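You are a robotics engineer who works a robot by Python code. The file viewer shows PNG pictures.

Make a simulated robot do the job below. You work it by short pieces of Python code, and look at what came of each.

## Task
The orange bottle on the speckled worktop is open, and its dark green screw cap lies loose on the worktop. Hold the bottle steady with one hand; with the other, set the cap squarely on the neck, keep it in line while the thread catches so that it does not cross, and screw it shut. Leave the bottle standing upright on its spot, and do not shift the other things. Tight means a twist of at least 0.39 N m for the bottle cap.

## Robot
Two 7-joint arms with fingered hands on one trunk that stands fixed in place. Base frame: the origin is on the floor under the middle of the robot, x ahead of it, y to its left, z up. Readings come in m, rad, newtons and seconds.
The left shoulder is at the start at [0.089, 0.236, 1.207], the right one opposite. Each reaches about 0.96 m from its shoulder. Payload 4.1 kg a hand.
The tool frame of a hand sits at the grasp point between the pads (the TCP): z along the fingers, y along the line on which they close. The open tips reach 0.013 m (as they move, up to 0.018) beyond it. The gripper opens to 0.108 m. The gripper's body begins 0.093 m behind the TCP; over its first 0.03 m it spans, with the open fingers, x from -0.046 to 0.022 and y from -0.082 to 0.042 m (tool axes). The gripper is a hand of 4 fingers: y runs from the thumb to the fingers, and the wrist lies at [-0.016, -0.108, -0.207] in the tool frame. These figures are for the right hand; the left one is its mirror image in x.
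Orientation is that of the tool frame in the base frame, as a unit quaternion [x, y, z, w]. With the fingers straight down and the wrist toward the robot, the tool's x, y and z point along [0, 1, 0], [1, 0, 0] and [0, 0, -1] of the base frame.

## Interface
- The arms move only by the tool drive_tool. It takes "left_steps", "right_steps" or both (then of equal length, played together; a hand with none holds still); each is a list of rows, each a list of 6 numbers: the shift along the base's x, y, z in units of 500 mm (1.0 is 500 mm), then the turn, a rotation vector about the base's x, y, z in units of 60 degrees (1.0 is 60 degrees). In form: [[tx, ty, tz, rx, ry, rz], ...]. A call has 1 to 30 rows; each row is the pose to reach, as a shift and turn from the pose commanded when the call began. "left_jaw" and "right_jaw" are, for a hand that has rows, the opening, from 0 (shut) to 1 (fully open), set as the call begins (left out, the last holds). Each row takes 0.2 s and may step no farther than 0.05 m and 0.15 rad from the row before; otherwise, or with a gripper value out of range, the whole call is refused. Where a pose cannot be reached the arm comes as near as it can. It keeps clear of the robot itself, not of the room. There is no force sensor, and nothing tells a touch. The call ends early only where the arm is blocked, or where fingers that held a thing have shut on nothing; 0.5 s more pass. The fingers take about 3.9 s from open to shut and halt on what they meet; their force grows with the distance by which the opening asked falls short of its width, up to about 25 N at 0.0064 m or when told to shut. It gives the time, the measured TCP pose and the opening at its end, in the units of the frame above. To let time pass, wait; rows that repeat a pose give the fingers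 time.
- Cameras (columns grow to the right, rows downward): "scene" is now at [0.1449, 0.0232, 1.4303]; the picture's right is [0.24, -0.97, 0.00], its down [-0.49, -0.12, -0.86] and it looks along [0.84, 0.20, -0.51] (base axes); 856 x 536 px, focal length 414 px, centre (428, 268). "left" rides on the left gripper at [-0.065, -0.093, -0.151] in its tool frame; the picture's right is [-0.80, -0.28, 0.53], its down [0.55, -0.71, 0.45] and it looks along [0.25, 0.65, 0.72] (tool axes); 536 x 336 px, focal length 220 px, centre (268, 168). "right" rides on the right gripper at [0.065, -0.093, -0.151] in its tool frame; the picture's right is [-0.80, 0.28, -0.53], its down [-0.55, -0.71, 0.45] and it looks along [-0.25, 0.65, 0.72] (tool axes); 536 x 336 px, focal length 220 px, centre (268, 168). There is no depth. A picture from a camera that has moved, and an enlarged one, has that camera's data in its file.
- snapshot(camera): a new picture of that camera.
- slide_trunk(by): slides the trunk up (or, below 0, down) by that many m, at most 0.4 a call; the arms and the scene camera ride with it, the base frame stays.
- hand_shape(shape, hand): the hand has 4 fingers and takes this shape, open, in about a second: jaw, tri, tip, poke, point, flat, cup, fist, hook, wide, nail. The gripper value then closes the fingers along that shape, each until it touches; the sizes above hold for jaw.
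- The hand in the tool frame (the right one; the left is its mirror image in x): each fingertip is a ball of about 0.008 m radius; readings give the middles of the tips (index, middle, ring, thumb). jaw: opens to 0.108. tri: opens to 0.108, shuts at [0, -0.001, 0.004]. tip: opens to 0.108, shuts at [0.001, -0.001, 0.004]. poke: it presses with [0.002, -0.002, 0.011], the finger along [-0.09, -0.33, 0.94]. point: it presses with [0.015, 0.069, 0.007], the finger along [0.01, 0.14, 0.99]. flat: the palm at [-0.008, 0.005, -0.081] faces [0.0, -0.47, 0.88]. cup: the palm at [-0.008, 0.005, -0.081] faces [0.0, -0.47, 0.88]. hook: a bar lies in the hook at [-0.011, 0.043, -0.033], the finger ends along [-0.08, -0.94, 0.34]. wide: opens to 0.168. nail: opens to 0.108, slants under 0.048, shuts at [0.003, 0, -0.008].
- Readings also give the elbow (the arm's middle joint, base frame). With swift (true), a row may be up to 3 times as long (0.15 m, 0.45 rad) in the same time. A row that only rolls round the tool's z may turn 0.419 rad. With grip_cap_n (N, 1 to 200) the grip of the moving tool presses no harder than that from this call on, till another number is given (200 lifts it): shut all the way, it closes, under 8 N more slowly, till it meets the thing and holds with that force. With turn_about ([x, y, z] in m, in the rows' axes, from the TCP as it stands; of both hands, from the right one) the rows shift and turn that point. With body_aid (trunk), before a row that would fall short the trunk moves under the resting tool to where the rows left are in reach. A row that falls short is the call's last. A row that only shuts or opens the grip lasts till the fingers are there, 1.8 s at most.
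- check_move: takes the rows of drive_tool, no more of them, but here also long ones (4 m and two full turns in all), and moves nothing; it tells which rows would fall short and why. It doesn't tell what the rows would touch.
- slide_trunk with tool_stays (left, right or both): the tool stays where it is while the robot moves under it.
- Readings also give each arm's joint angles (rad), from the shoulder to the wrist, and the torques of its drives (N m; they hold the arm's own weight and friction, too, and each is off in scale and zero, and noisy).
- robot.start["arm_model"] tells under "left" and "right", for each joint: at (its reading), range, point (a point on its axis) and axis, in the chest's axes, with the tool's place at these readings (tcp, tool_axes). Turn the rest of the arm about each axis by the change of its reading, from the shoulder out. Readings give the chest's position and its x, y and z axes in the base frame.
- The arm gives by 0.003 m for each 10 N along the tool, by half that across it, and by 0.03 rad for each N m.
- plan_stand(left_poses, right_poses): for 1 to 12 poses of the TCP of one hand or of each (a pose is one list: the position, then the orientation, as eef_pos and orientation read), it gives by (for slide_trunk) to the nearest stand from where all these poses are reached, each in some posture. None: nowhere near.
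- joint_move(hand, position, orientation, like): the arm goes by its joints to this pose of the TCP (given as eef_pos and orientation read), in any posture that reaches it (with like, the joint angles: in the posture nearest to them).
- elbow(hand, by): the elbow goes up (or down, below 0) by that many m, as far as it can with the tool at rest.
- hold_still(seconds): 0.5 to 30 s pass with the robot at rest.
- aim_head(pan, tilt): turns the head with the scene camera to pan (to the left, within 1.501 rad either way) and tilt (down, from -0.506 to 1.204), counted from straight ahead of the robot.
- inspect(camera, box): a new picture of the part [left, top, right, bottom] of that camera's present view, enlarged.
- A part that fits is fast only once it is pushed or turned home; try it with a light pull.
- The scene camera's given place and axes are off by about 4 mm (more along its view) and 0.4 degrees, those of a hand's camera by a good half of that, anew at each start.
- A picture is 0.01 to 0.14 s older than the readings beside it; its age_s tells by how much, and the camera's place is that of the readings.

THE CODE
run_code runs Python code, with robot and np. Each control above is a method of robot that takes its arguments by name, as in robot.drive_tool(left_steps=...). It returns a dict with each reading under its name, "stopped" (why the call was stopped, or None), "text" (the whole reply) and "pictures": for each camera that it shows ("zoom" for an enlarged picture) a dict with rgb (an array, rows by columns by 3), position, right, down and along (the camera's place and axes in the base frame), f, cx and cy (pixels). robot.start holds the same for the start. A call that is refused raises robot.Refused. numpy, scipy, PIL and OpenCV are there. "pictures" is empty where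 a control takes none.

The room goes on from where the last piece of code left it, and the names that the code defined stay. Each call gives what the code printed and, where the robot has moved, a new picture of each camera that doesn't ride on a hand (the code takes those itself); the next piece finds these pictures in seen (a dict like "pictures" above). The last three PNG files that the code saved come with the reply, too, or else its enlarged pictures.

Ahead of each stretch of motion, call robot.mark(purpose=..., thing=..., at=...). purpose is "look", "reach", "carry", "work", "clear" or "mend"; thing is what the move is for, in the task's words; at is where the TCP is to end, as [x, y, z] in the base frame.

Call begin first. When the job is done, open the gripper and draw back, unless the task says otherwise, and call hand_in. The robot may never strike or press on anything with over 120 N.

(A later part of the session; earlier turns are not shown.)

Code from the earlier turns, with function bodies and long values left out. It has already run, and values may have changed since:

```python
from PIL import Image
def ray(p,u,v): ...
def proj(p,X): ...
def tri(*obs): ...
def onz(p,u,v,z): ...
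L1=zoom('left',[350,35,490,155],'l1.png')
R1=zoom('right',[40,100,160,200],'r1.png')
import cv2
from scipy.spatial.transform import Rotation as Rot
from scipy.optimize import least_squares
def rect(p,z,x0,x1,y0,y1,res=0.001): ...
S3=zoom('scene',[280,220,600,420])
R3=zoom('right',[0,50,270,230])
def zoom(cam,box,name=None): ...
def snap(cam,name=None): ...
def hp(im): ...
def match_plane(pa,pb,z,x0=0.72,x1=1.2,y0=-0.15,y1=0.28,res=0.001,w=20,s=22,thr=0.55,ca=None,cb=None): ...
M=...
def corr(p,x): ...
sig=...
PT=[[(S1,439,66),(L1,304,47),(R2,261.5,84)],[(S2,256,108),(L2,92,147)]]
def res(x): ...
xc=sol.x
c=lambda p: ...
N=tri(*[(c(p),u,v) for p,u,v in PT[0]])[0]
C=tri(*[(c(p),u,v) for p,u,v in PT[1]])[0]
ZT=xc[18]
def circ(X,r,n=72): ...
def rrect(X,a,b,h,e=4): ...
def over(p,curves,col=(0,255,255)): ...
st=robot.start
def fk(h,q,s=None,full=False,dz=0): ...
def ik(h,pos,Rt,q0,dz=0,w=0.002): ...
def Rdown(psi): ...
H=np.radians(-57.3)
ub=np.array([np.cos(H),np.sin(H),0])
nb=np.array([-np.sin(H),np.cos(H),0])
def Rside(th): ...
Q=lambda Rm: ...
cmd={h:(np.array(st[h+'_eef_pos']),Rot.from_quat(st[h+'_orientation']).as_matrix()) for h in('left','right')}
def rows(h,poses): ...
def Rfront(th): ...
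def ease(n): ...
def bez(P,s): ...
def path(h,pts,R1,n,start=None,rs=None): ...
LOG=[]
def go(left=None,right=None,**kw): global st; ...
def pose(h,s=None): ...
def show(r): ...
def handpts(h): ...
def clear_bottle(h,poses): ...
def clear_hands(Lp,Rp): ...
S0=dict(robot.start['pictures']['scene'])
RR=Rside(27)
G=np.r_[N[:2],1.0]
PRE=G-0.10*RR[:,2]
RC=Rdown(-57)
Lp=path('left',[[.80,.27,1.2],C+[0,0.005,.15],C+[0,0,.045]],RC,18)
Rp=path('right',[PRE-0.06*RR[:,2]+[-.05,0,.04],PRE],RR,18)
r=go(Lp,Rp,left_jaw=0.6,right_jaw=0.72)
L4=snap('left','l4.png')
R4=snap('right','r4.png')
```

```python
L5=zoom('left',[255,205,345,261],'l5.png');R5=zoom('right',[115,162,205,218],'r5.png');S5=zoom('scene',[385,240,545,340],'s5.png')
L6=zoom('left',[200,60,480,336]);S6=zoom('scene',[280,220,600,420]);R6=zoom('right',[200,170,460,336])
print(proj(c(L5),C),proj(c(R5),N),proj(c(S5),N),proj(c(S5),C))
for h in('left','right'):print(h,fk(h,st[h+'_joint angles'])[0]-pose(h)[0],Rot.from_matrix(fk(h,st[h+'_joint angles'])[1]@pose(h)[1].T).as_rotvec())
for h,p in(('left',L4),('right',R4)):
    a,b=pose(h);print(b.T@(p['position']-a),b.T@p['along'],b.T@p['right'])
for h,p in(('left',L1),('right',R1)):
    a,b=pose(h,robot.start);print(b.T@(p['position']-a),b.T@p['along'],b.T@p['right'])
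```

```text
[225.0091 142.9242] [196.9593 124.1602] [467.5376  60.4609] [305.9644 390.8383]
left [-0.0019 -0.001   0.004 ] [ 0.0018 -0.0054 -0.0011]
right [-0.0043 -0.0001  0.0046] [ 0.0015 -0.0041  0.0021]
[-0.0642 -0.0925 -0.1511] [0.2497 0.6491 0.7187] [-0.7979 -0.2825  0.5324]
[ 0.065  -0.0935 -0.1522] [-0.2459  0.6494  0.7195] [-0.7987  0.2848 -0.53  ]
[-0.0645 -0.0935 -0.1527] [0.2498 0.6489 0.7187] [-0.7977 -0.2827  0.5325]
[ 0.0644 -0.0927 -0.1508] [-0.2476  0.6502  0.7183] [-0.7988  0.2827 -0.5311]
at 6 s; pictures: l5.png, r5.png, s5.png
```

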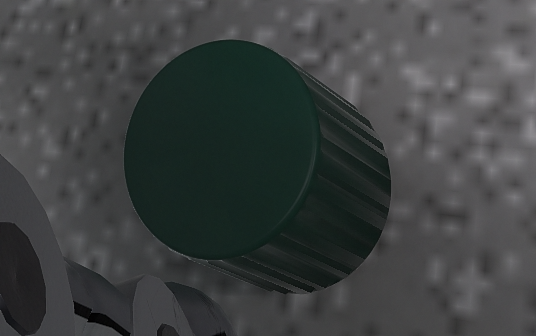

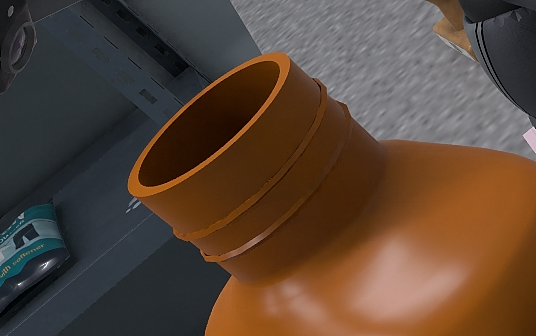

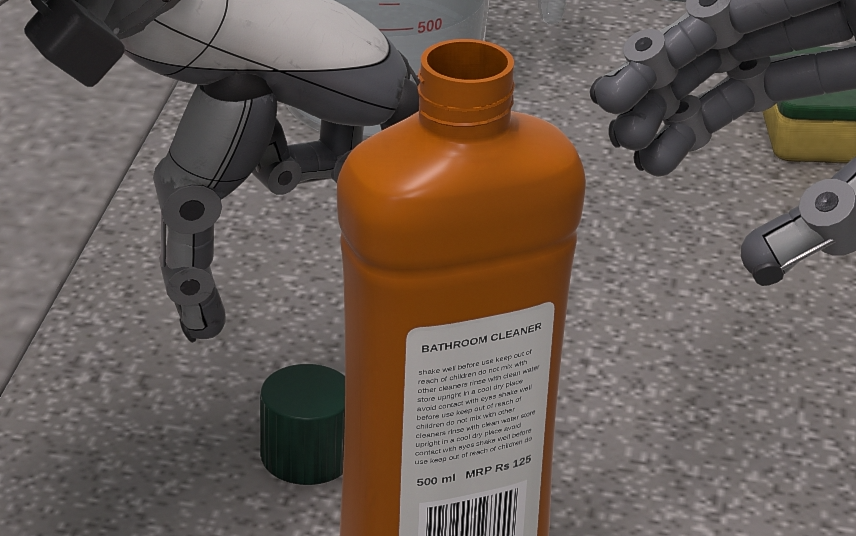

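```python
for a,b in((S6,L6),(S6,S3),(R3,L6),(R6,R3)):
    m=match_plane(a,b,ZT,ca=c(a),cb=c(b),s=8,y1=0.29,x0=0.70,thr=0.7);M+=m
    d=np.array([q[4:] for q in m]);print(len(m),np.median(d,0) if len(m) else '',d.std(0) if len(m) else '')
PT[0]+=[(R5,209.5,123),(S5,468,60.5)];PT[1]+=[(L5,222,148.5),(S5,305.5,390.5)]
sol=least_squares(res,xc,x_scale=np.r_[sig,.003],loss='soft_l1')
xc=sol.x;print(np.round(xc[:18]/sig,2),xc[18],np.sqrt(np.mean(sol.fun[18:]**2)))
for o in PT: X,e=tri(*[(corr(p,xc),u,v) for p,u,v in o]);print(X,np.round(e,4))
print(np.sqrt(np.diag(np.linalg.inv(sol.jac.T@sol.jac)))/np.r_[sig,1])
N=tri(*[(c(p),u,v) for p,u,v in PT[0]])[0];C=tri(*[(c(p),u,v) for p,u,v in PT[1]])[0];ZT=xc[18]
def tips(h,s=None):
    s=s or st;p,Rm=pose(h,s);return np.array(s[h+'_fingertips'])@Rm.T+p
def balls(p,T,r=.008):
    q=c(p);t=np.linspace(0,2*np.pi,40);o=[]
    for X in T:
        d=X-q['position'];d/=np.linalg.norm(d);a=np.cross(d,q['down']);a/=np.linalg.norm(a);b=np.cross(d,a)
        o.append(X+r*(np.outer(np.cos(t),a)+np.outer(np.sin(t),b)))
    return o
cur=[circ(N,0.0146),circ(C,0.0176),circ([C[0],C[1],ZT],0.0176)]
T=np.r_[tips('left'),tips('right')]
Image.fromarray(over(S5,cur+balls(S5,T))).save('a.png')
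Image.fromarray(np.vstack([np.hstack([over(L5,cur),over(R5,cur)]),np.hstack([over(L6,cur+balls(L6,T[:4])),over(R6,cur+balls(R6,T))])])).save('b.png')
```

```text
36 [ 0.9424 -0.4027 -1.5238] [0.0629 0.3482 0.6115]
81 [ 0.9909  0.0819 -0.0041] [0.0354 0.0897 0.088 ]
43 [ 0.9337 -0.3271 -1.3741] [0.0671 0.3763 0.6944]
6 [ 0.9263  1.5404 -2.6078] [0.0847 0.0188 0.4075]
[ 0.03  0.27 -0.35  0.1  -2.    1.17  0.22 -0.07  0.71  1.74  0.77  1.31  0.66 -0.18  0.35  0.99  1.27 -1.25] 0.8696376423843384 0.10204204270183773
[0.758  0.1021 1.1019] [0.0002 0.0001 0.0002 0.0002 0.0001]
[0.8385 0.1706 0.9036] [0.0002 0.0004 0.0003 0.0001]
[0.3574 0.2431 0.2067 0.1302 0.2968 0.1566 0.3655 0.3064 0.1915 0.3232 0.3598 0.3469 0.5215 0.3845 0.214  0.4374 0.3997 0.3043 0.0008]
at 6 s; pictures: a.png, b.png
```

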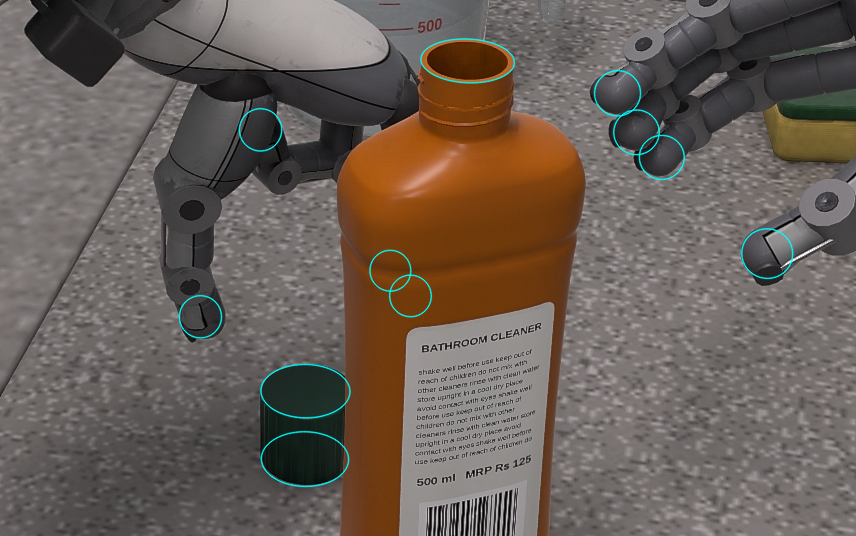

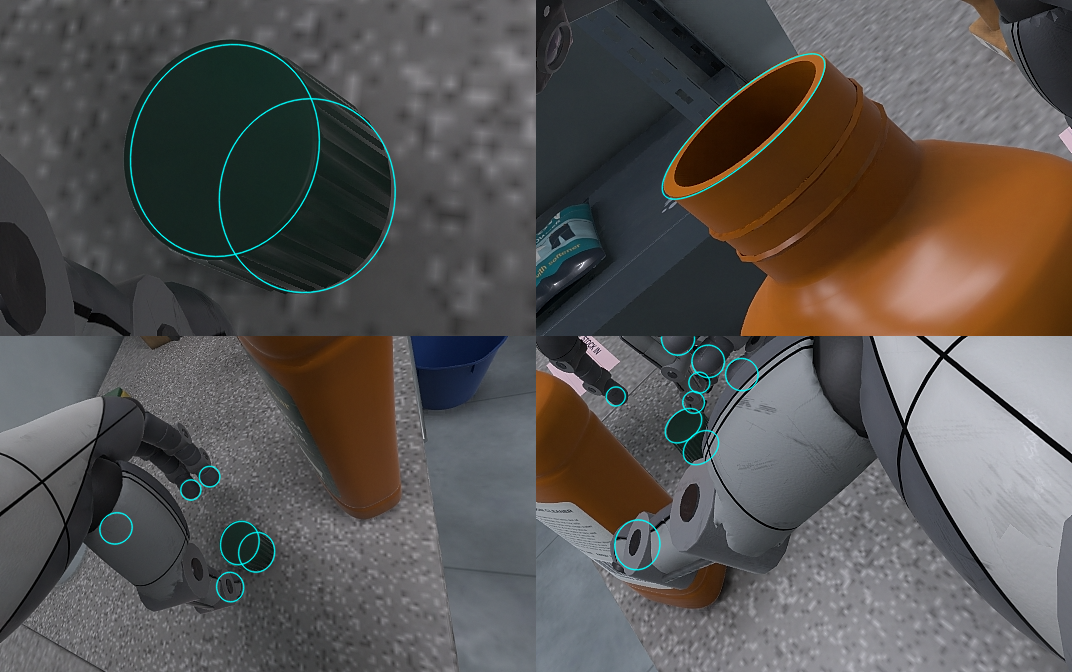

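```python
OFF={'left':np.array([-.002,-.0012,.0007]),'right':np.array([.0037,-.001,-.0017])}
tgt=np.r_[C[:2],0.8945]-RC@np.array([.001,.0005,0])
robot.mark(purpose='reach',thing='dark green screw cap',at=tgt.tolist())
r=go(path('left',[tgt-OFF['left']+[0,0,.02],tgt-OFF['left']],RC,6),left_jaw=0.48)
L7=zoom('left',[215,150,345,250],'l7.png')
p,Rm=pose('left');print('cap in tool',Rm.T@(C-p),r['left_fingertips'])
Image.fromarray(over(L7,cur+balls(L7,tips('left')))).save('l7.png')
```

```text
t 7.3 stopped None chest [0.0061, 0.0012, 1.1971]
left [0.8373 0.1701 0.8935] err mm [-2.1 -1.6 -0.3] mrad [-1.9 -0.6  1.8] w 0.0516 
   q [1.155, 0.499, -0.691, 0.874, 1.37, -1.155, -0.621] tau [25.97, 6.34, 6.27, 4.87, -0.52, 0.63, 0.16]
right [0.8081 0.0284 1.0433] err mm [ 4.5 -0.  -2.1] mrad [ 3.5 -0.7 -0.1] w 0.0783 
   q [1.398, 0.223, -0.154, 0.351, 1.597, -1.335, -0.065] tau [30.99, 7.61, 3.23, 7.68, 0.52, 0.14, 0.27]
cap in tool [ 0.0013  0.0002 -0.0101] [[-0.0092, 0.0328, 0.0037], [0.009, 0.0333, 0.0042], [0.0269, -0.0078, -0.0604], [0.0031, -0.034, 0.0033]]
at 7 s; pictures: scene, l7.png
```

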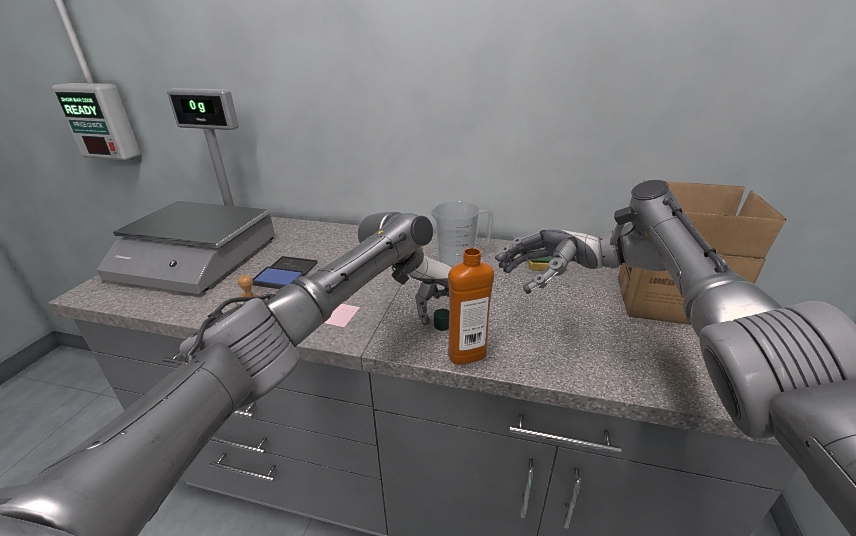

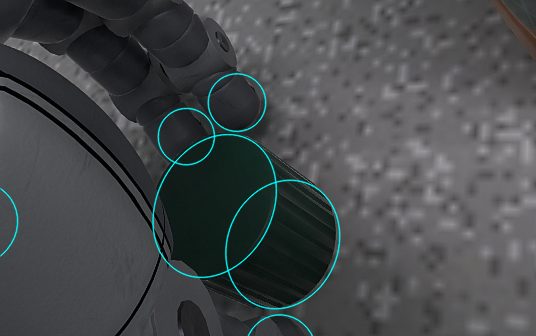

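```python
r=go([cmd['left']],left_jaw=0.0,grip_cap_n=14)
print(r['left_fingertips'])
L8=zoom('left',[215,150,345,250]);S8=zoom('scene',[380,265,522,354])
def bright(im,g=0.6): return (255*(im/255.)**g).astype(np.uint8)
Image.fromarray(bright(over(L8,cur+balls(L8,tips('left'))))).save('l8.png')
Image.fromarray(bright(over(S8,cur+balls(S8,tips('left'))))).save('s8.png')
```

```text
t 9.2 stopped None chest [0.006, 0.0011, 1.1971]
left [0.8374 0.1699 0.894 ] err mm [-2.  -1.8  0.2] mrad [-1.9 -0.6  1.8] w 0.0278 
   q [1.155, 0.499, -0.691, 0.874, 1.37, -1.155, -0.621] tau [25.02, 6.57, 6.56, 4.63, -0.61, 0.59, 0.23]
right [0.8081 0.0283 1.0432] err mm [ 4.5 -0.1 -2.2] mrad [ 3.5 -0.7 -0.1] w 0.0783 
   q [1.398, 0.223, -0.154, 0.351, 1.597, -1.335, -0.065] tau [30.95, 7.75, 3.63, 7.43, 0.57, 0.17, 0.26]
[[-0.0094, 0.0191, 0.0035], [0.0086, 0.0208, 0.0039], [0.0273, -0.0071, -0.0646], [0.0018, -0.0249, 0.0028]]
at 9 s; pictures: scene, l8.png, s8.png
```

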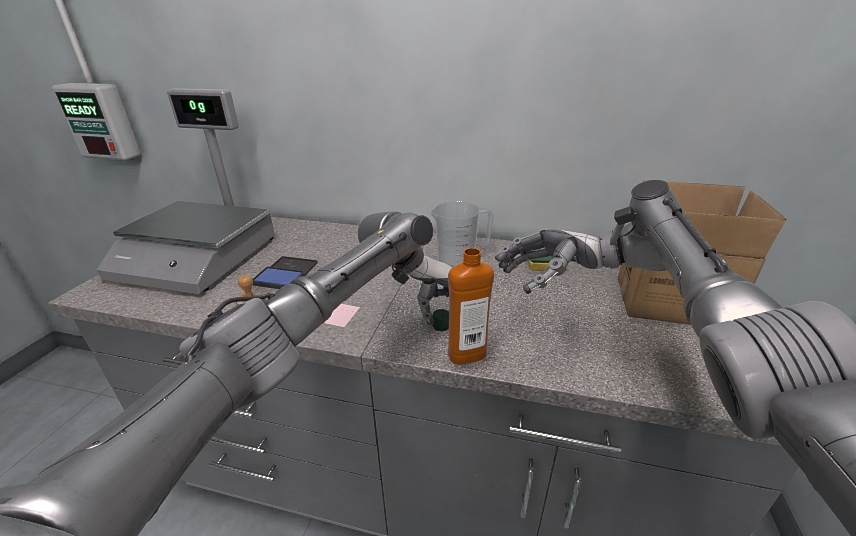

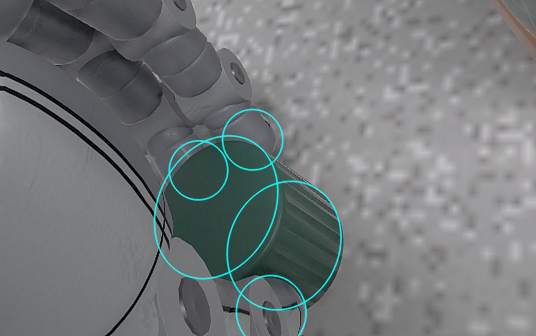

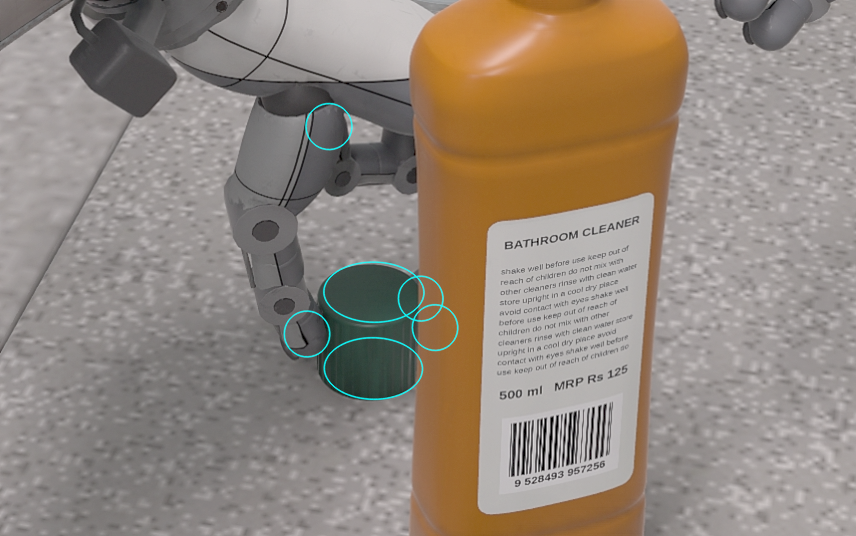

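```python
def trap(n,a=0.25):
    t=(np.arange(n*50)+.5)/(n*50);v=np.minimum(1,np.minimum(t,1-t)/a);v=v*v*(3-2*v);s=np.cumsum(v);return (s/s[-1])[49::50]
n=28
p0=cmd['left'][0];HOV=N+[0,0,0.025+0.014]
PSI0=62
ps=np.r_[np.zeros(8),trap(20,0.22)]
ss=trap(n,0.22)
Lp=[(bez([p0,p0+[0,0,.17],p0+[0,0,.30],HOV+[.01,.01,.07],HOV-OFF['left']],s),Rdown(-57+(PSI0+57)*a)) for s,a in zip(ss,ps)]
G=np.r_[N[:2],1.0]+0.0015*nb-0.003*RR[:,2]*0
q0=cmd['right'][0]
Rp=[(q0+(G-OFF['right']-q0)*s,RR) for s in np.r_[np.zeros(16),ease(12)]]
print(clear_bottle('left',Lp),clear_bottle('right',Rp),clear_hands(Lp,Rp),sep='\n')
print(np.array([[np.linalg.norm((p-N)[:2]),p[2]-.025-N[2]] for p,_ in Lp]).T)
for h,P in(('left',Lp),('right',Rp)):
    a=np.diff(np.array([[0]*6]+rows(h,P)),axis=0);print(np.linalg.norm(a[:,:3],axis=1).max()*.5,np.linalg.norm(a[:,3:],axis=1).max()*1.047)
print(robot.check_move(left_steps=rows('left',Lp),right_steps=rows('right',Rp))['text'])
```

```text
[0.046 0.046 0.046 0.046 0.046 0.054 0.054 0.053 0.051 0.051 0.052 0.053 0.046 0.043 0.045 0.05  0.055 0.059 0.061 0.061 0.059 0.056 0.052 0.047
 0.041 0.037 0.034 0.034]
[0.042 0.042 0.042 0.042 0.042 0.042 0.042 0.042 0.042 0.042 0.042 0.042 0.042 0.042 0.042 0.042 0.041 0.038 0.034 0.03  0.028 0.027 0.027 0.027
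 0.025 0.022 0.021 0.02 ]
[0.065 0.062 0.057 0.05  0.039 0.028 0.02  0.012 0.016 0.017 0.028 0.042 0.057 0.068 0.078 0.087 0.094 0.099 0.102 0.103 0.103 0.102 0.099 0.088
 0.072 0.061 0.056 0.054]
[[ 0.1071  0.1071  0.1071  0.1071  0.1069  0.1063  0.1052  0.1035  0.1011  0.098   0.094   0.0892  0.0836  0.0773  0.0703  0.0628  0.0549  0.0467
   0.0385  0.0304  0.0227  0.0157  0.01    0.006   0.0038  0.0027  0.0024  0.0023]
 [-0.2323 -0.2276 -0.2165 -0.1983 -0.1743 -0.1471 -0.1204 -0.0952 -0.0717 -0.05   -0.0303 -0.0125  0.0031  0.0166  0.0278  0.0368  0.0435  0.0478
   0.0498  0.0494  0.0466  0.0415  0.0343  0.0266  0.0199  0.0156  0.0136  0.0133]]
0.027159327862755402 0.13311217948717993
0.0126179455382039 1.2745875650683616e-16
every row is in reach
left fingertips at the last pose, as now bent (base frame): [[0.775, 0.115, 1.137], [0.76, 0.125, 1.137], [0.731, 0.108, 1.206], [0.745, 0.081, 1.138]]
right fingertips at the last pose, as now bent (base frame): [[0.79, 0.134, 1.008], [0.794, 0.127, 0.991], [0.801, 0.117, 0.977], [0.716, 0.078, 0.996]]
at 9 s; pictures: scene
```

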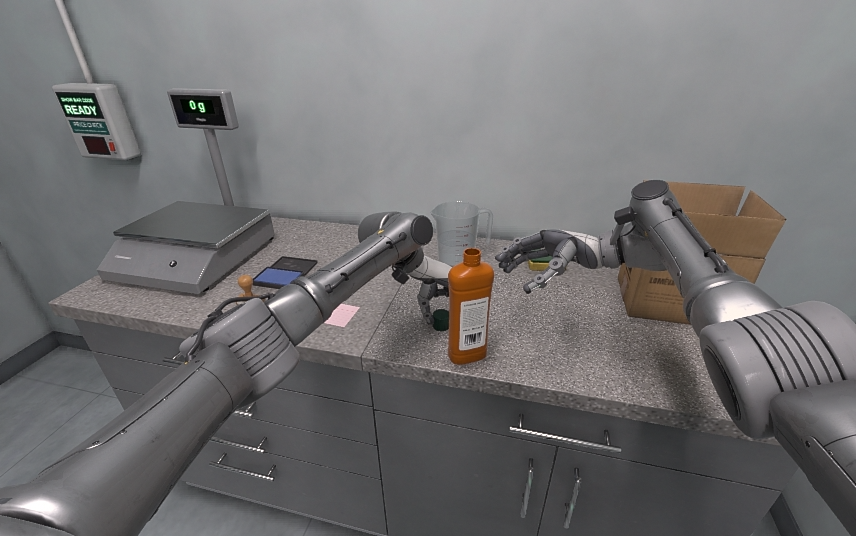

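```python
robot.mark(purpose='carry',thing='dark green screw cap',at=HOV.tolist())
r=go(Lp,Rp)
print(r['left_fingertips'],r['right_fingertips'])
p,Rm=pose('right');print('bottle in right tool',Rm.T@(np.r_[N[:2],1.0]-p))
S9=zoom('scene',[390,205,560,311],'s9.png');R9=snap('right','r9.png');L9=zoom('left',[215,150,345,250],'l9.png')
```

```text
t 16.0 stopped None chest [0.0069, 0.0004, 1.1959]
left [0.758  0.1017 1.1401] err mm [-2.  -1.6 -0.1] mrad [ 0.5  1.9 -4.2] w 0.0273 
   q [1.677, 0.527, -1.258, 1.306, 1.155, -2.005, 2.056] tau [23.8, 5.84, 8.36, -0.94, -1.67, -0.18, 0.18]
right [0.7543 0.1019 1.0025] err mm [-1.2 -2.   0.8] mrad [ 3.1  0.7 -2.4] w 0.0783 
   q [1.075, 0.166, -0.274, 0.993, 1.475, -1.194, 0.295] tau [28.35, 3.82, 5.48, 7.31, 0.29, 0.49, 0.21]
[[-0.0099, 0.0198, 0.0042], [0.01, 0.0198, 0.0048], [0.0268, -0.005, -0.0716], [0.0021, -0.0259, 0.003]] [[0.0089, 0.0465, 0.0041], [-0.0102, 0.0456, 0.0042], [-0.0278, 0.0469, -0.0005], [-0.0054, -0.0459, 0.003]]
bottle in right tool [-0.003   0.0032 -0.0004]
at 16 s; pictures: scene, s9.png, r9.png, l9.png
```

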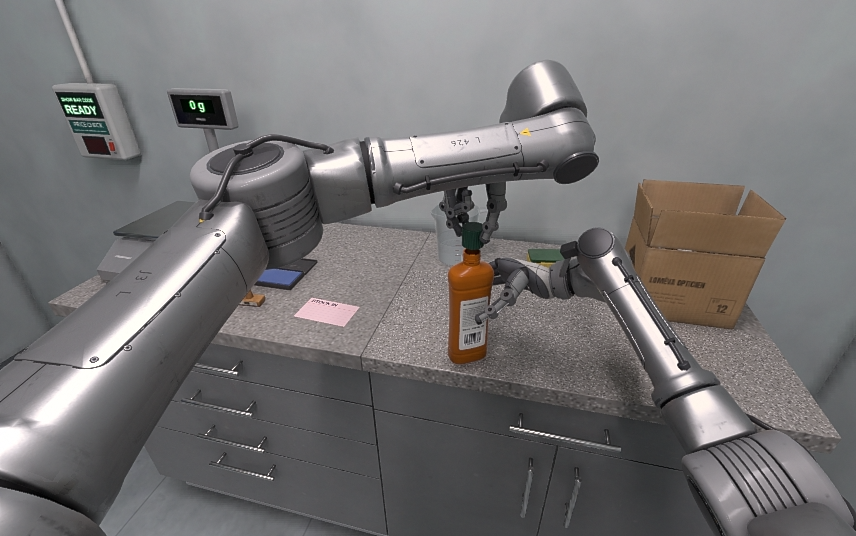

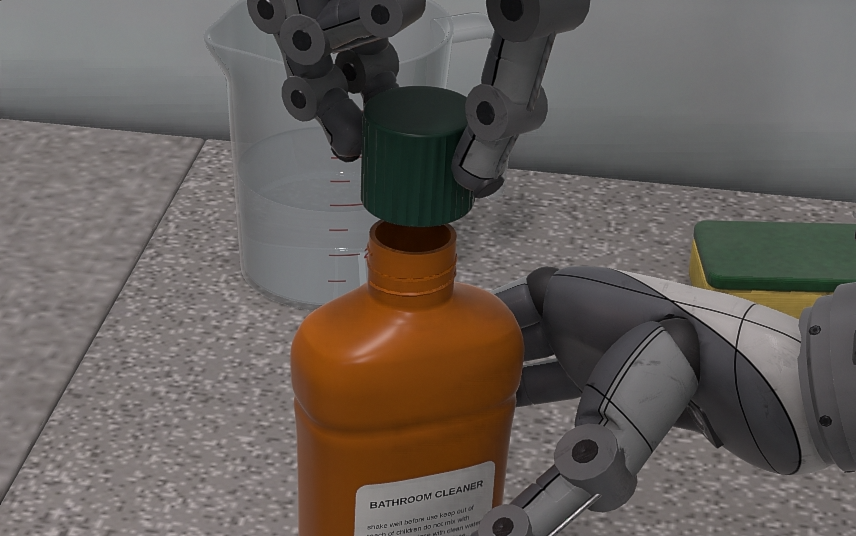

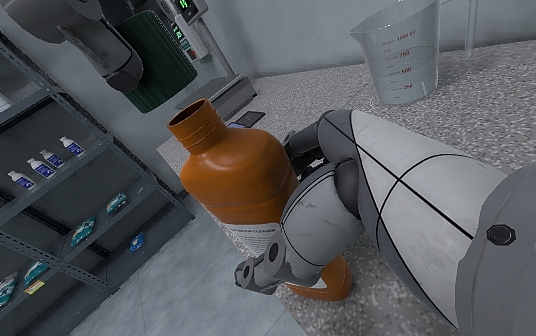

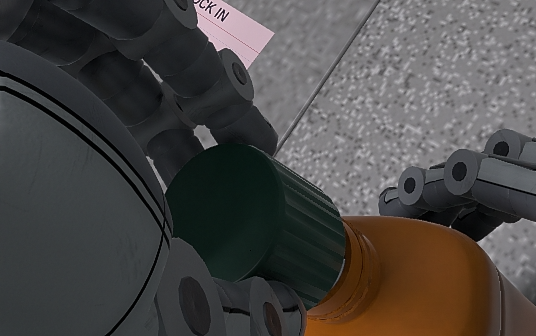

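```python
S9b=zoom('scene',[390,240,590,365]);R9b=zoom('right',[100,60,330,204]);st9=st
robot.mark(purpose='reach',thing='orange bottle',at=G.tolist())
g=cmd['right'][0]+0.0042*nb
Rp=path('right',[g],RR,3)+[(g,RR)]*5
r=go(None,Rp,right_jaw=0.0,grip_cap_n=22)
print(r['left_fingertips'],r['right_fingertips'])
S10=zoom('scene',[390,240,590,365]);R10=zoom('right',[60,0,300,165]);
cur=[circ(N,0.0146),rrect([N[0],N[1],ZT+.005],.037,.021,H)]
Image.fromarray(np.vstack([over(S9b,cur),over(S10,cur)])).save('a.png');Image.fromarray(bright(over(R10,cur))).save('b.png')
```

```text
t 18.1 stopped None chest [0.007, 0.0005, 1.1958]
left [0.758  0.1018 1.1401] err mm [-2.  -1.5 -0.1] mrad [ 0.5  1.9 -4.2] w 0.0275 
   q [1.677, 0.527, -1.258, 1.306, 1.155, -2.005, 2.056] tau [24.51, 6.54, 8.6, -1.52, -1.57, -0.16, 0.15]
right [0.7567 0.1041 1.0024] err mm [-2.4 -2.1  0.7] mrad [ 5.  -1.5 -1. ] w 0.0383 
   q [1.089, 0.159, -0.271, 0.963, 1.48, -1.192, 0.278] tau [28.74, 3.85, 5.31, 7.35, 0.36, 0.6, 0.29]
[[-0.0099, 0.0198, 0.0042], [0.01, 0.0198, 0.0048], [0.0268, -0.005, -0.0716], [0.0024, -0.0255, 0.0028]] [[0.0101, 0.0265, 0.004], [-0.0095, 0.0258, 0.0041], [-0.0271, 0.0262, 0.001], [-0.0014, -0.0304, 0.0025]]
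at 18 s; pictures: scene, a.png, b.png
```

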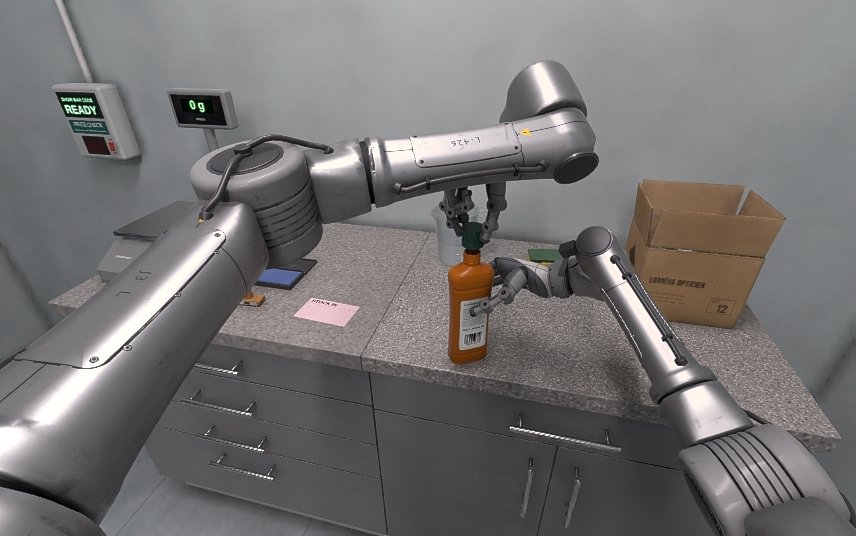

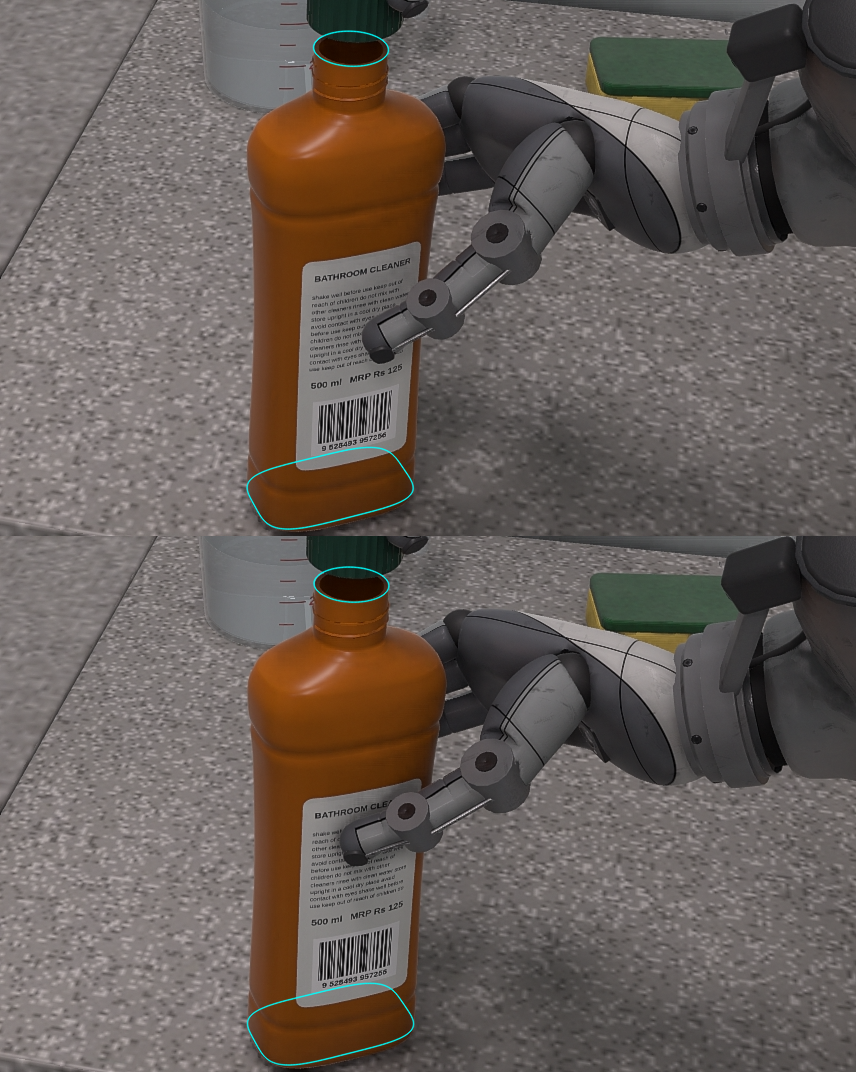

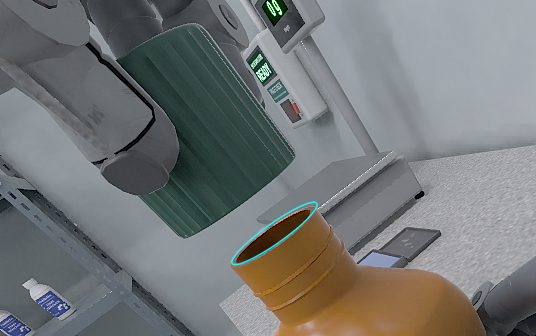

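```python
def vplane(p,X0=None,res=0.0001,w=.032,z0=-.028,z1=.058):
    X0=N if X0 is None else X0
    q=c(p);d=X0-q['position'];d[2]=0;d/=np.linalg.norm(d);a=np.array([d[1],-d[0],0])
    U,V=np.meshgrid(np.arange(-w,w,res),np.arange(z1,z0,-res))
    uv=proj(q,X0+U[...,None]*a+V[...,None]*np.array([0,0,1.])).astype(np.float32)
    im=cv2.remap(p['rgb'],uv[...,0]-.5,uv[...,1]-.5,cv2.INTER_CUBIC)
    D=(X0-q['position'])@d
    return dict(rgb=im,position=q['position'],right=a,down=np.array([0,0,-1.]),along=d,f=D/res,cx=w/res+.5,cy=(z1+X0[2]-q['position'][2])/res+.5)
def draw(v,curves,g=.55,col=(0,255,255)):
    im=bright(v['rgb'],g)
    for cu in curves: cv2.polylines(im,[((proj(v,cu)-.5)*16).astype(np.int32)],False,col,1,cv2.LINE_AA,4)
    return im
def boxaround(cam,X,w,h):
    u,v=proj(c(snap(cam)),X);W,Hh=(856,536) if cam=='scene' else (536,336)
    l=min(max(u-w/2,0),W-w);t=min(max(v-h/2,0),Hh-h);return [l,t,l+w,t+h]
def views(dz=.014):
    s=zoom('scene',boxaround('scene',N+[0,0,dz],142,89));r=zoom('right',boxaround('right',N+[0,0,dz],240,160))
    return vplane(s),vplane(r)
VS,VR=views()
ax=[np.array([N-[0,0,.03],N+[0,0,.06]])]
Image.fromarray(np.hstack([draw(VS,ax),draw(VR,ax)])).save('a.png')
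print(VS['right'],VR['right'])
```

```text
[ 0.1308 -0.9914  0.    ] [ 0.9882 -0.1531  0.    ]
at 18 s; pictures: a.png
```

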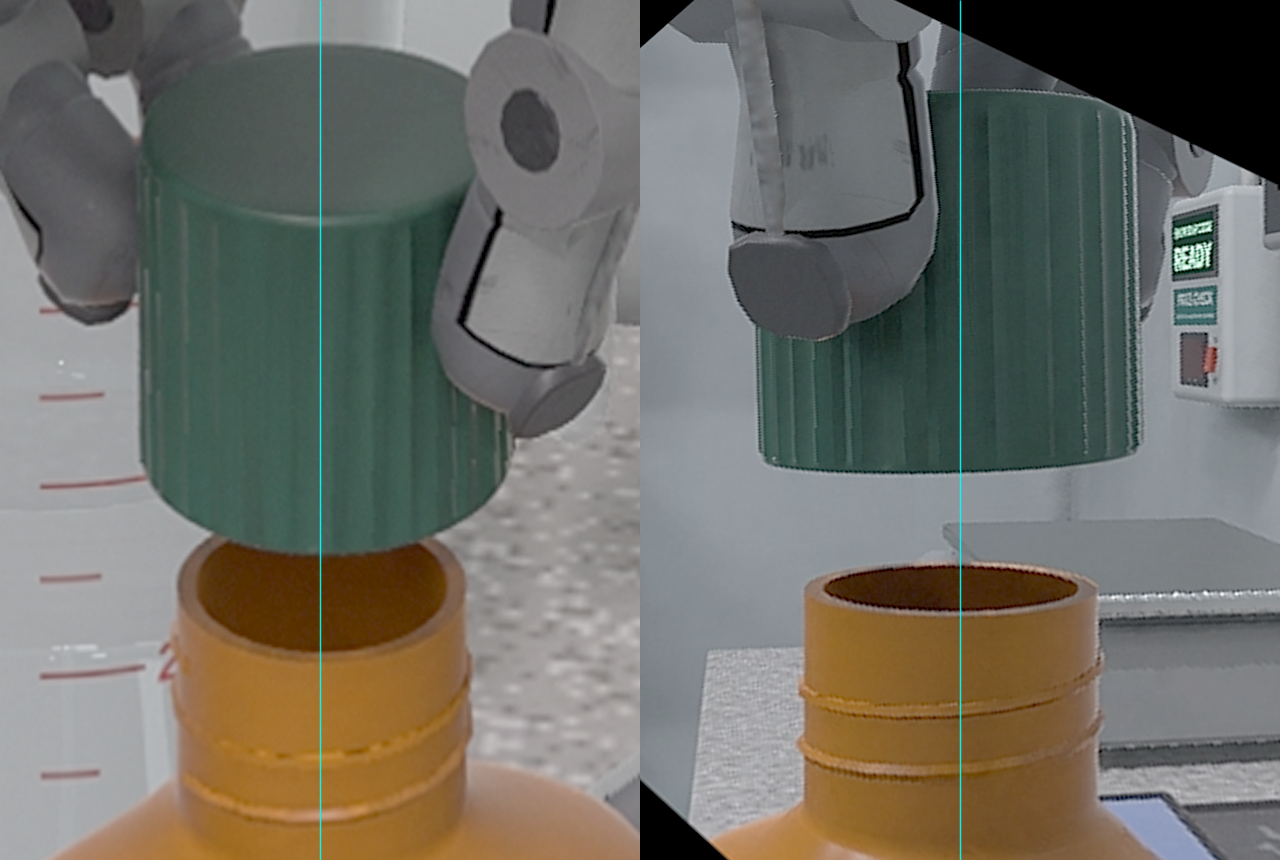

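```python
from scipy.ndimage import map_coordinates,gaussian_filter
def cyl(B,t,r,h,n=90):
    a=np.array([t[0],t[1],1.]);a/=np.linalg.norm(a);e1=np.cross([0,1.,0],a);e1/=np.linalg.norm(e1);e2=np.cross(a,e1)
    th=np.linspace(0,2*np.pi,n);ring=r*(np.outer(np.cos(th),e1)+np.outer(np.sin(th),e2))
    return [B+ring,B+ring+h*a]
def green_edge(v):
    im=gaussian_filter(v['rgb'].astype(float),(1.5,1.5,0))
    g=(im[...,1]-im[...,0])/(im[...,1]+im[...,0]+6)
    m=cv2.morphologyEx((g>0.09).astype(np.uint8),cv2.MORPH_CLOSE,np.ones((9,9)))
    m=cv2.morphologyEx(m,cv2.MORPH_OPEN,np.ones((7,7)))
    cs,_=cv2.findContours(m,cv2.RETR_EXTERNAL,cv2.CHAIN_APPROX_NONE)
    return max(cs,key=cv2.contourArea)[::6,0].astype(float)+.5
def ribtilt(v,u0,u1,v0,v1):
    g=gaussian_filter(v['rgb'].astype(float).sum(-1),1.2);g=np.gradient(np.log(g+20),axis=1)
    U,V=np.meshgrid(np.arange(u0,u1),np.arange(v0,v1));A=np.arange(-8,8.01,.1)
    s=[np.sum(np.abs(map_coordinates(g,[V,U-np.tan(np.radians(a))*(V-(v0+v1)/2)],order=1).mean(0))**1.5) for a in A]
    return round(A[np.argmax(s)],2)
def fitcap(Vs,x0=None,fix=None):
    E=[green_edge(v) for v in Vs]
    def f(x):
        rr,hh=fix or x[5:7];o=[]
        for v,e in zip(Vs,E):
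            hull=cv2.convexHull(proj(v,np.vstack(cyl(N+x[:3],x[3:5],rr,hh))).astype(np.float32))
            o+=[cv2.pointPolygonTest(hull,(float(a),float(b)),True) for a,b in e]
        return np.array(o)
    x=np.array(x0 if x0 is not None else [0,0,.013,0,0,.0187,.032])
    if fix:x=x[:5]
    sc=np.array([1e-3]*3+[.02]*2+[1e-3]*2)[:len(x)]
    def J(x):
        f0=f(x);return np.array([(f(x+np.eye(len(x))[i]*sc[i]*.02)-f0)/(sc[i]*.02) for i in range(len(x))]).T
    for fs in(10,3,1.5):x=least_squares(f,x,jac=J,x_scale=sc,loss='cauchy',f_scale=fs).x
    return x
x=fitcap([VS,VR]);print(x[:3]*1e3,np.degrees(x[3:5]),x[5:]*1e3)
print('top leans right: scene',ribtilt(VS,125,420,250,450),'right',ribtilt(VR,305,515,150,430))
cu=cyl(N+x[:3],x[3:5],*x[5:]);N2=N+[-.0009,-.0003,-.0008]
cu+=[circ(N2,.0145),circ(N2-[0,0,.021],.0145)]
Image.fromarray(np.hstack([draw(VS,cu),draw(VR,cu)])).save('a.png')
```

```text
[-0.3509 -0.1985 12.9328] [-1.6505 -0.601 ] [17.976  32.7785]
top leans right: scene -0.0 right -1.3
at 18 s; pictures: a.png
```

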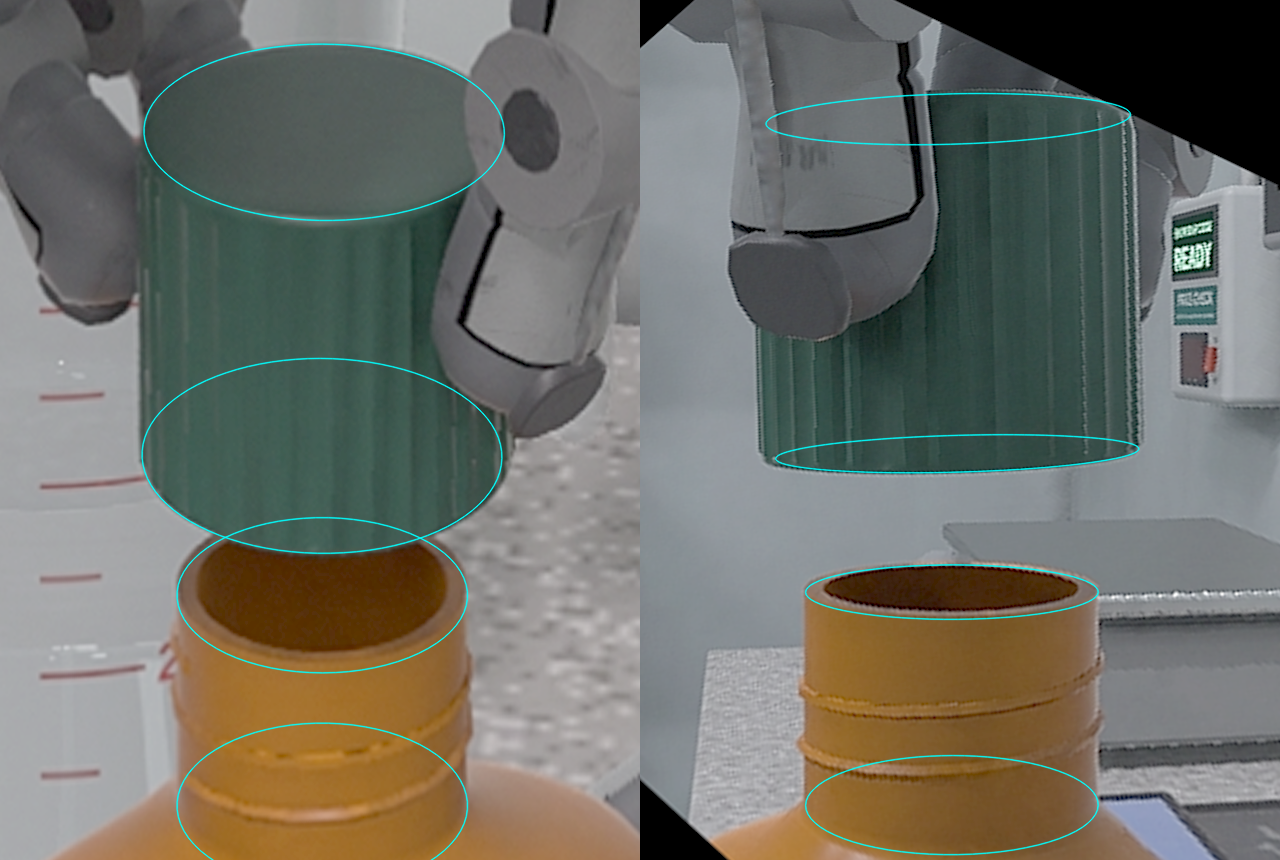

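```python
OFF['left']=np.array([-.0021,-.0016,0.])
Nn=N+[-.0009,-.0003,-.0005]
Pc=Nn+[-.00025,-.00055,.0132]
Rn=cmd['left'][1];bcap=Rn.T@(Pc-(cmd['left'][0]+OFF['left']));print(bcap)
Rfix=Rn.T@Rot.from_rotvec([0,np.radians(1.3),0]).as_matrix()@Rn
def cappose(psi,h,d=(0,0)):
    Rm=Rdown(psi)@Rfix
    return (Nn+[d[0],d[1],h]-Rm@bcap-OFF['left'],Rm)
robot.mark(purpose='carry',thing='dark green screw cap',at=(cappose(PSI0,-.01)[0]+OFF['left']).tolist())
e=cappose(PSI0,-.005)
Lp=path('left',[cappose(PSI0,.008)[0],cappose(PSI0,.002)[0],e[0]],e[1],7,rs=lambda s:min(1,s/0.6))
r=go(Lp);print(r['left_fingertips'])
def look(name='a.png',dz=.01):
    global VS,VR
    VS,VR=views(dz);ims=[]
    for v in(VS,VR):
        im=draw(v,[np.array([Nn-[0,0,.03],Nn+[0,0,.06]])])
        for k in range(-25,56,5):
            y=int(proj(v,Nn+[0,0,k*1e-3])[1]);cv2.line(im,(0,y),(25,y),(255,255,0),1);cv2.putText(im,str(k),(28,y+5),0,.45,(255,255,0),1)
        ims.append(im)
    Image.fromarray(np.hstack(ims)).save(name)
    o=[]
    for v in(VS,VR):
        im=v['rgb'][:,300:330].astype(float).mean(1);g=im[:,0]-im[:,1]
        y=450+np.argmax(g[450:]>8);oo,d=ray(v,315,y);t=((Nn-oo)@v['along']-.018)/(d@v['along']);o.append(round(((oo+t*d)[2]-Nn[2])*1e3,2))
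    print('cap bottom mm (scene,right)',o);return o
look()
print('top leans right: scene',ribtilt(VS,125,420,430,620),'right',ribtilt(VR,305,515,340,610))
```

```text
[ 0.0007 -0.0009  0.0256]
t 20.8 stopped None chest [0.0063, -0.0001, 1.1955]
left [0.7594 0.1018 1.1239] err mm [-1.4 -2.1  1.9] mrad [-2.9 -1.3 -2.2] w 0.0277 
   q [1.778, 0.553, -1.475, 1.312, 1.34, -1.861, 2.108] tau [23.71, 7.14, 8.29, -2.78, -1.64, -0.26, 0.2]
right [0.7568 0.1042 1.0024] err mm [-2.3 -2.   0.7] mrad [ 5.  -1.5 -1. ] w 0.0374 
   q [1.091, 0.161, -0.271, 0.963, 1.48, -1.194, 0.281] tau [29.26, 4.07, 5.32, 7.67, 0.4, 0.49, 0.3]
[[-0.0099, 0.0198, 0.0042], [0.0095, 0.0193, 0.0037], [0.0268, -0.005, -0.0716], [0.0023, -0.0268, 0.0039]]
cap bottom mm (scene,right) [np.float64(-2.88), np.float64(-4.21)]
top leans right: scene 1.4 right 1.8
at 21 s; pictures: scene, a.png
```

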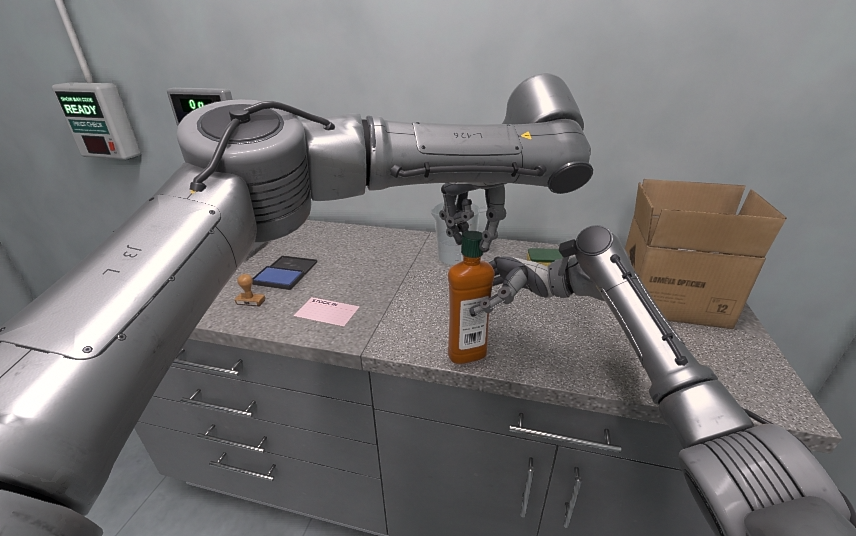

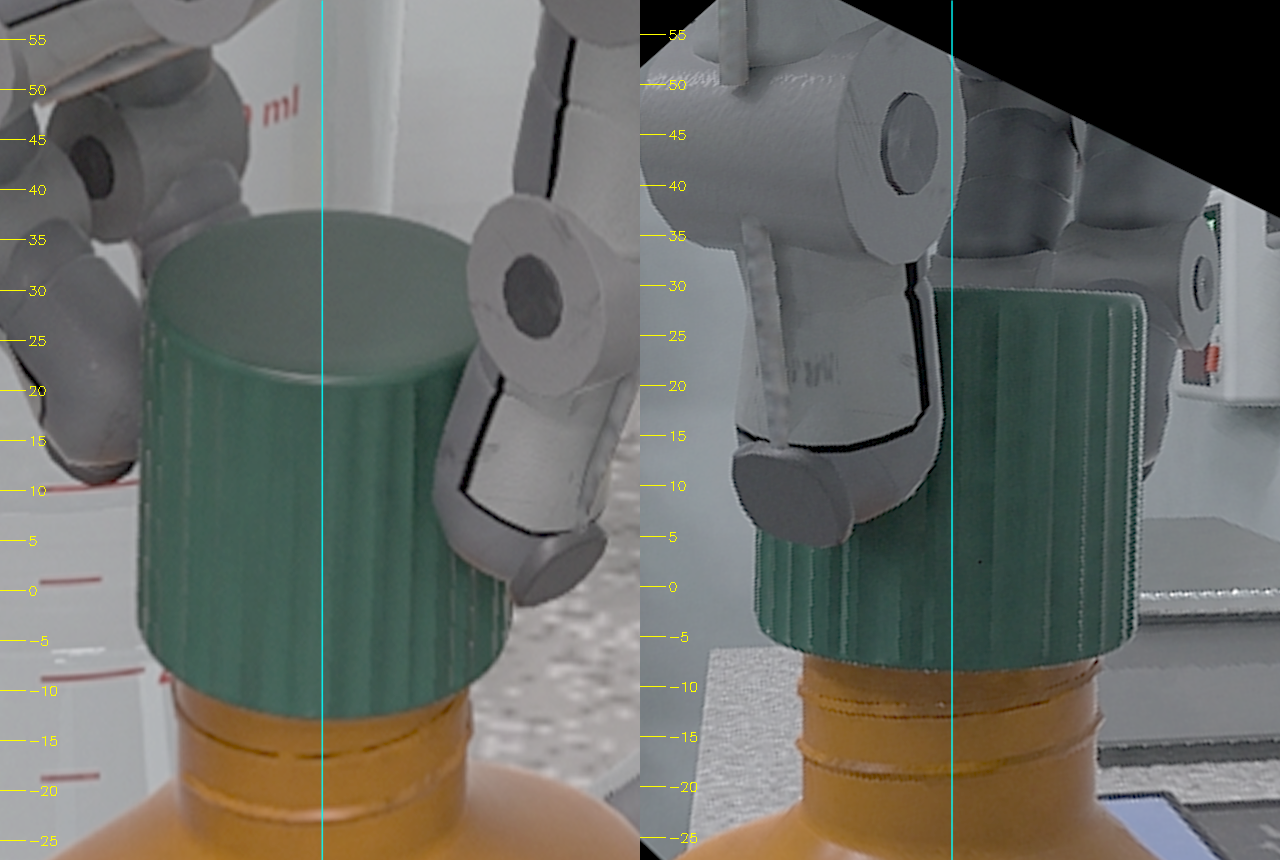

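```python
dxy=np.array([-.0004,.00065])
e=cappose(PSI0,-.0085,dxy)
r=go(path('left',[e[0]],e[1],3));print(r['left_fingertips'])
look()
print('top leans right: scene',ribtilt(VS,125,420,460,650),'right',ribtilt(VR,305,515,370,640))
```

```text
t 21.9 stopped None chest [0.0063, -0.0002, 1.1959]
left [0.7577 0.1018 1.1188] err mm [-2.7 -2.7  0.3] mrad [-2.9 -1.3 -2.2] w 0.0278 
   q [1.817, 0.559, -1.55, 1.323, 1.398, -1.808, 2.126] tau [23.59, 6.51, 8.36, -3.77, -1.66, -0.32, 0.25]
right [0.7568 0.1041 1.0024] err mm [-2.3 -2.1  0.7] mrad [ 5.  -1.5 -1. ] w 0.0373 
   q [1.091, 0.161, -0.272, 0.963, 1.478, -1.194, 0.281] tau [28.68, 4.29, 5.0, 8.38, 0.32, 0.73, 0.32]
[[-0.0099, 0.0198, 0.0042], [0.0095, 0.0193, 0.0037], [0.0268, -0.005, -0.0716], [0.0015, -0.0252, 0.0028]]
cap bottom mm (scene,right) [np.float64(-6.65), np.float64(-7.4)]
top leans right: scene 1.3 right 1.8
at 22 s; pictures: scene, a.png
```

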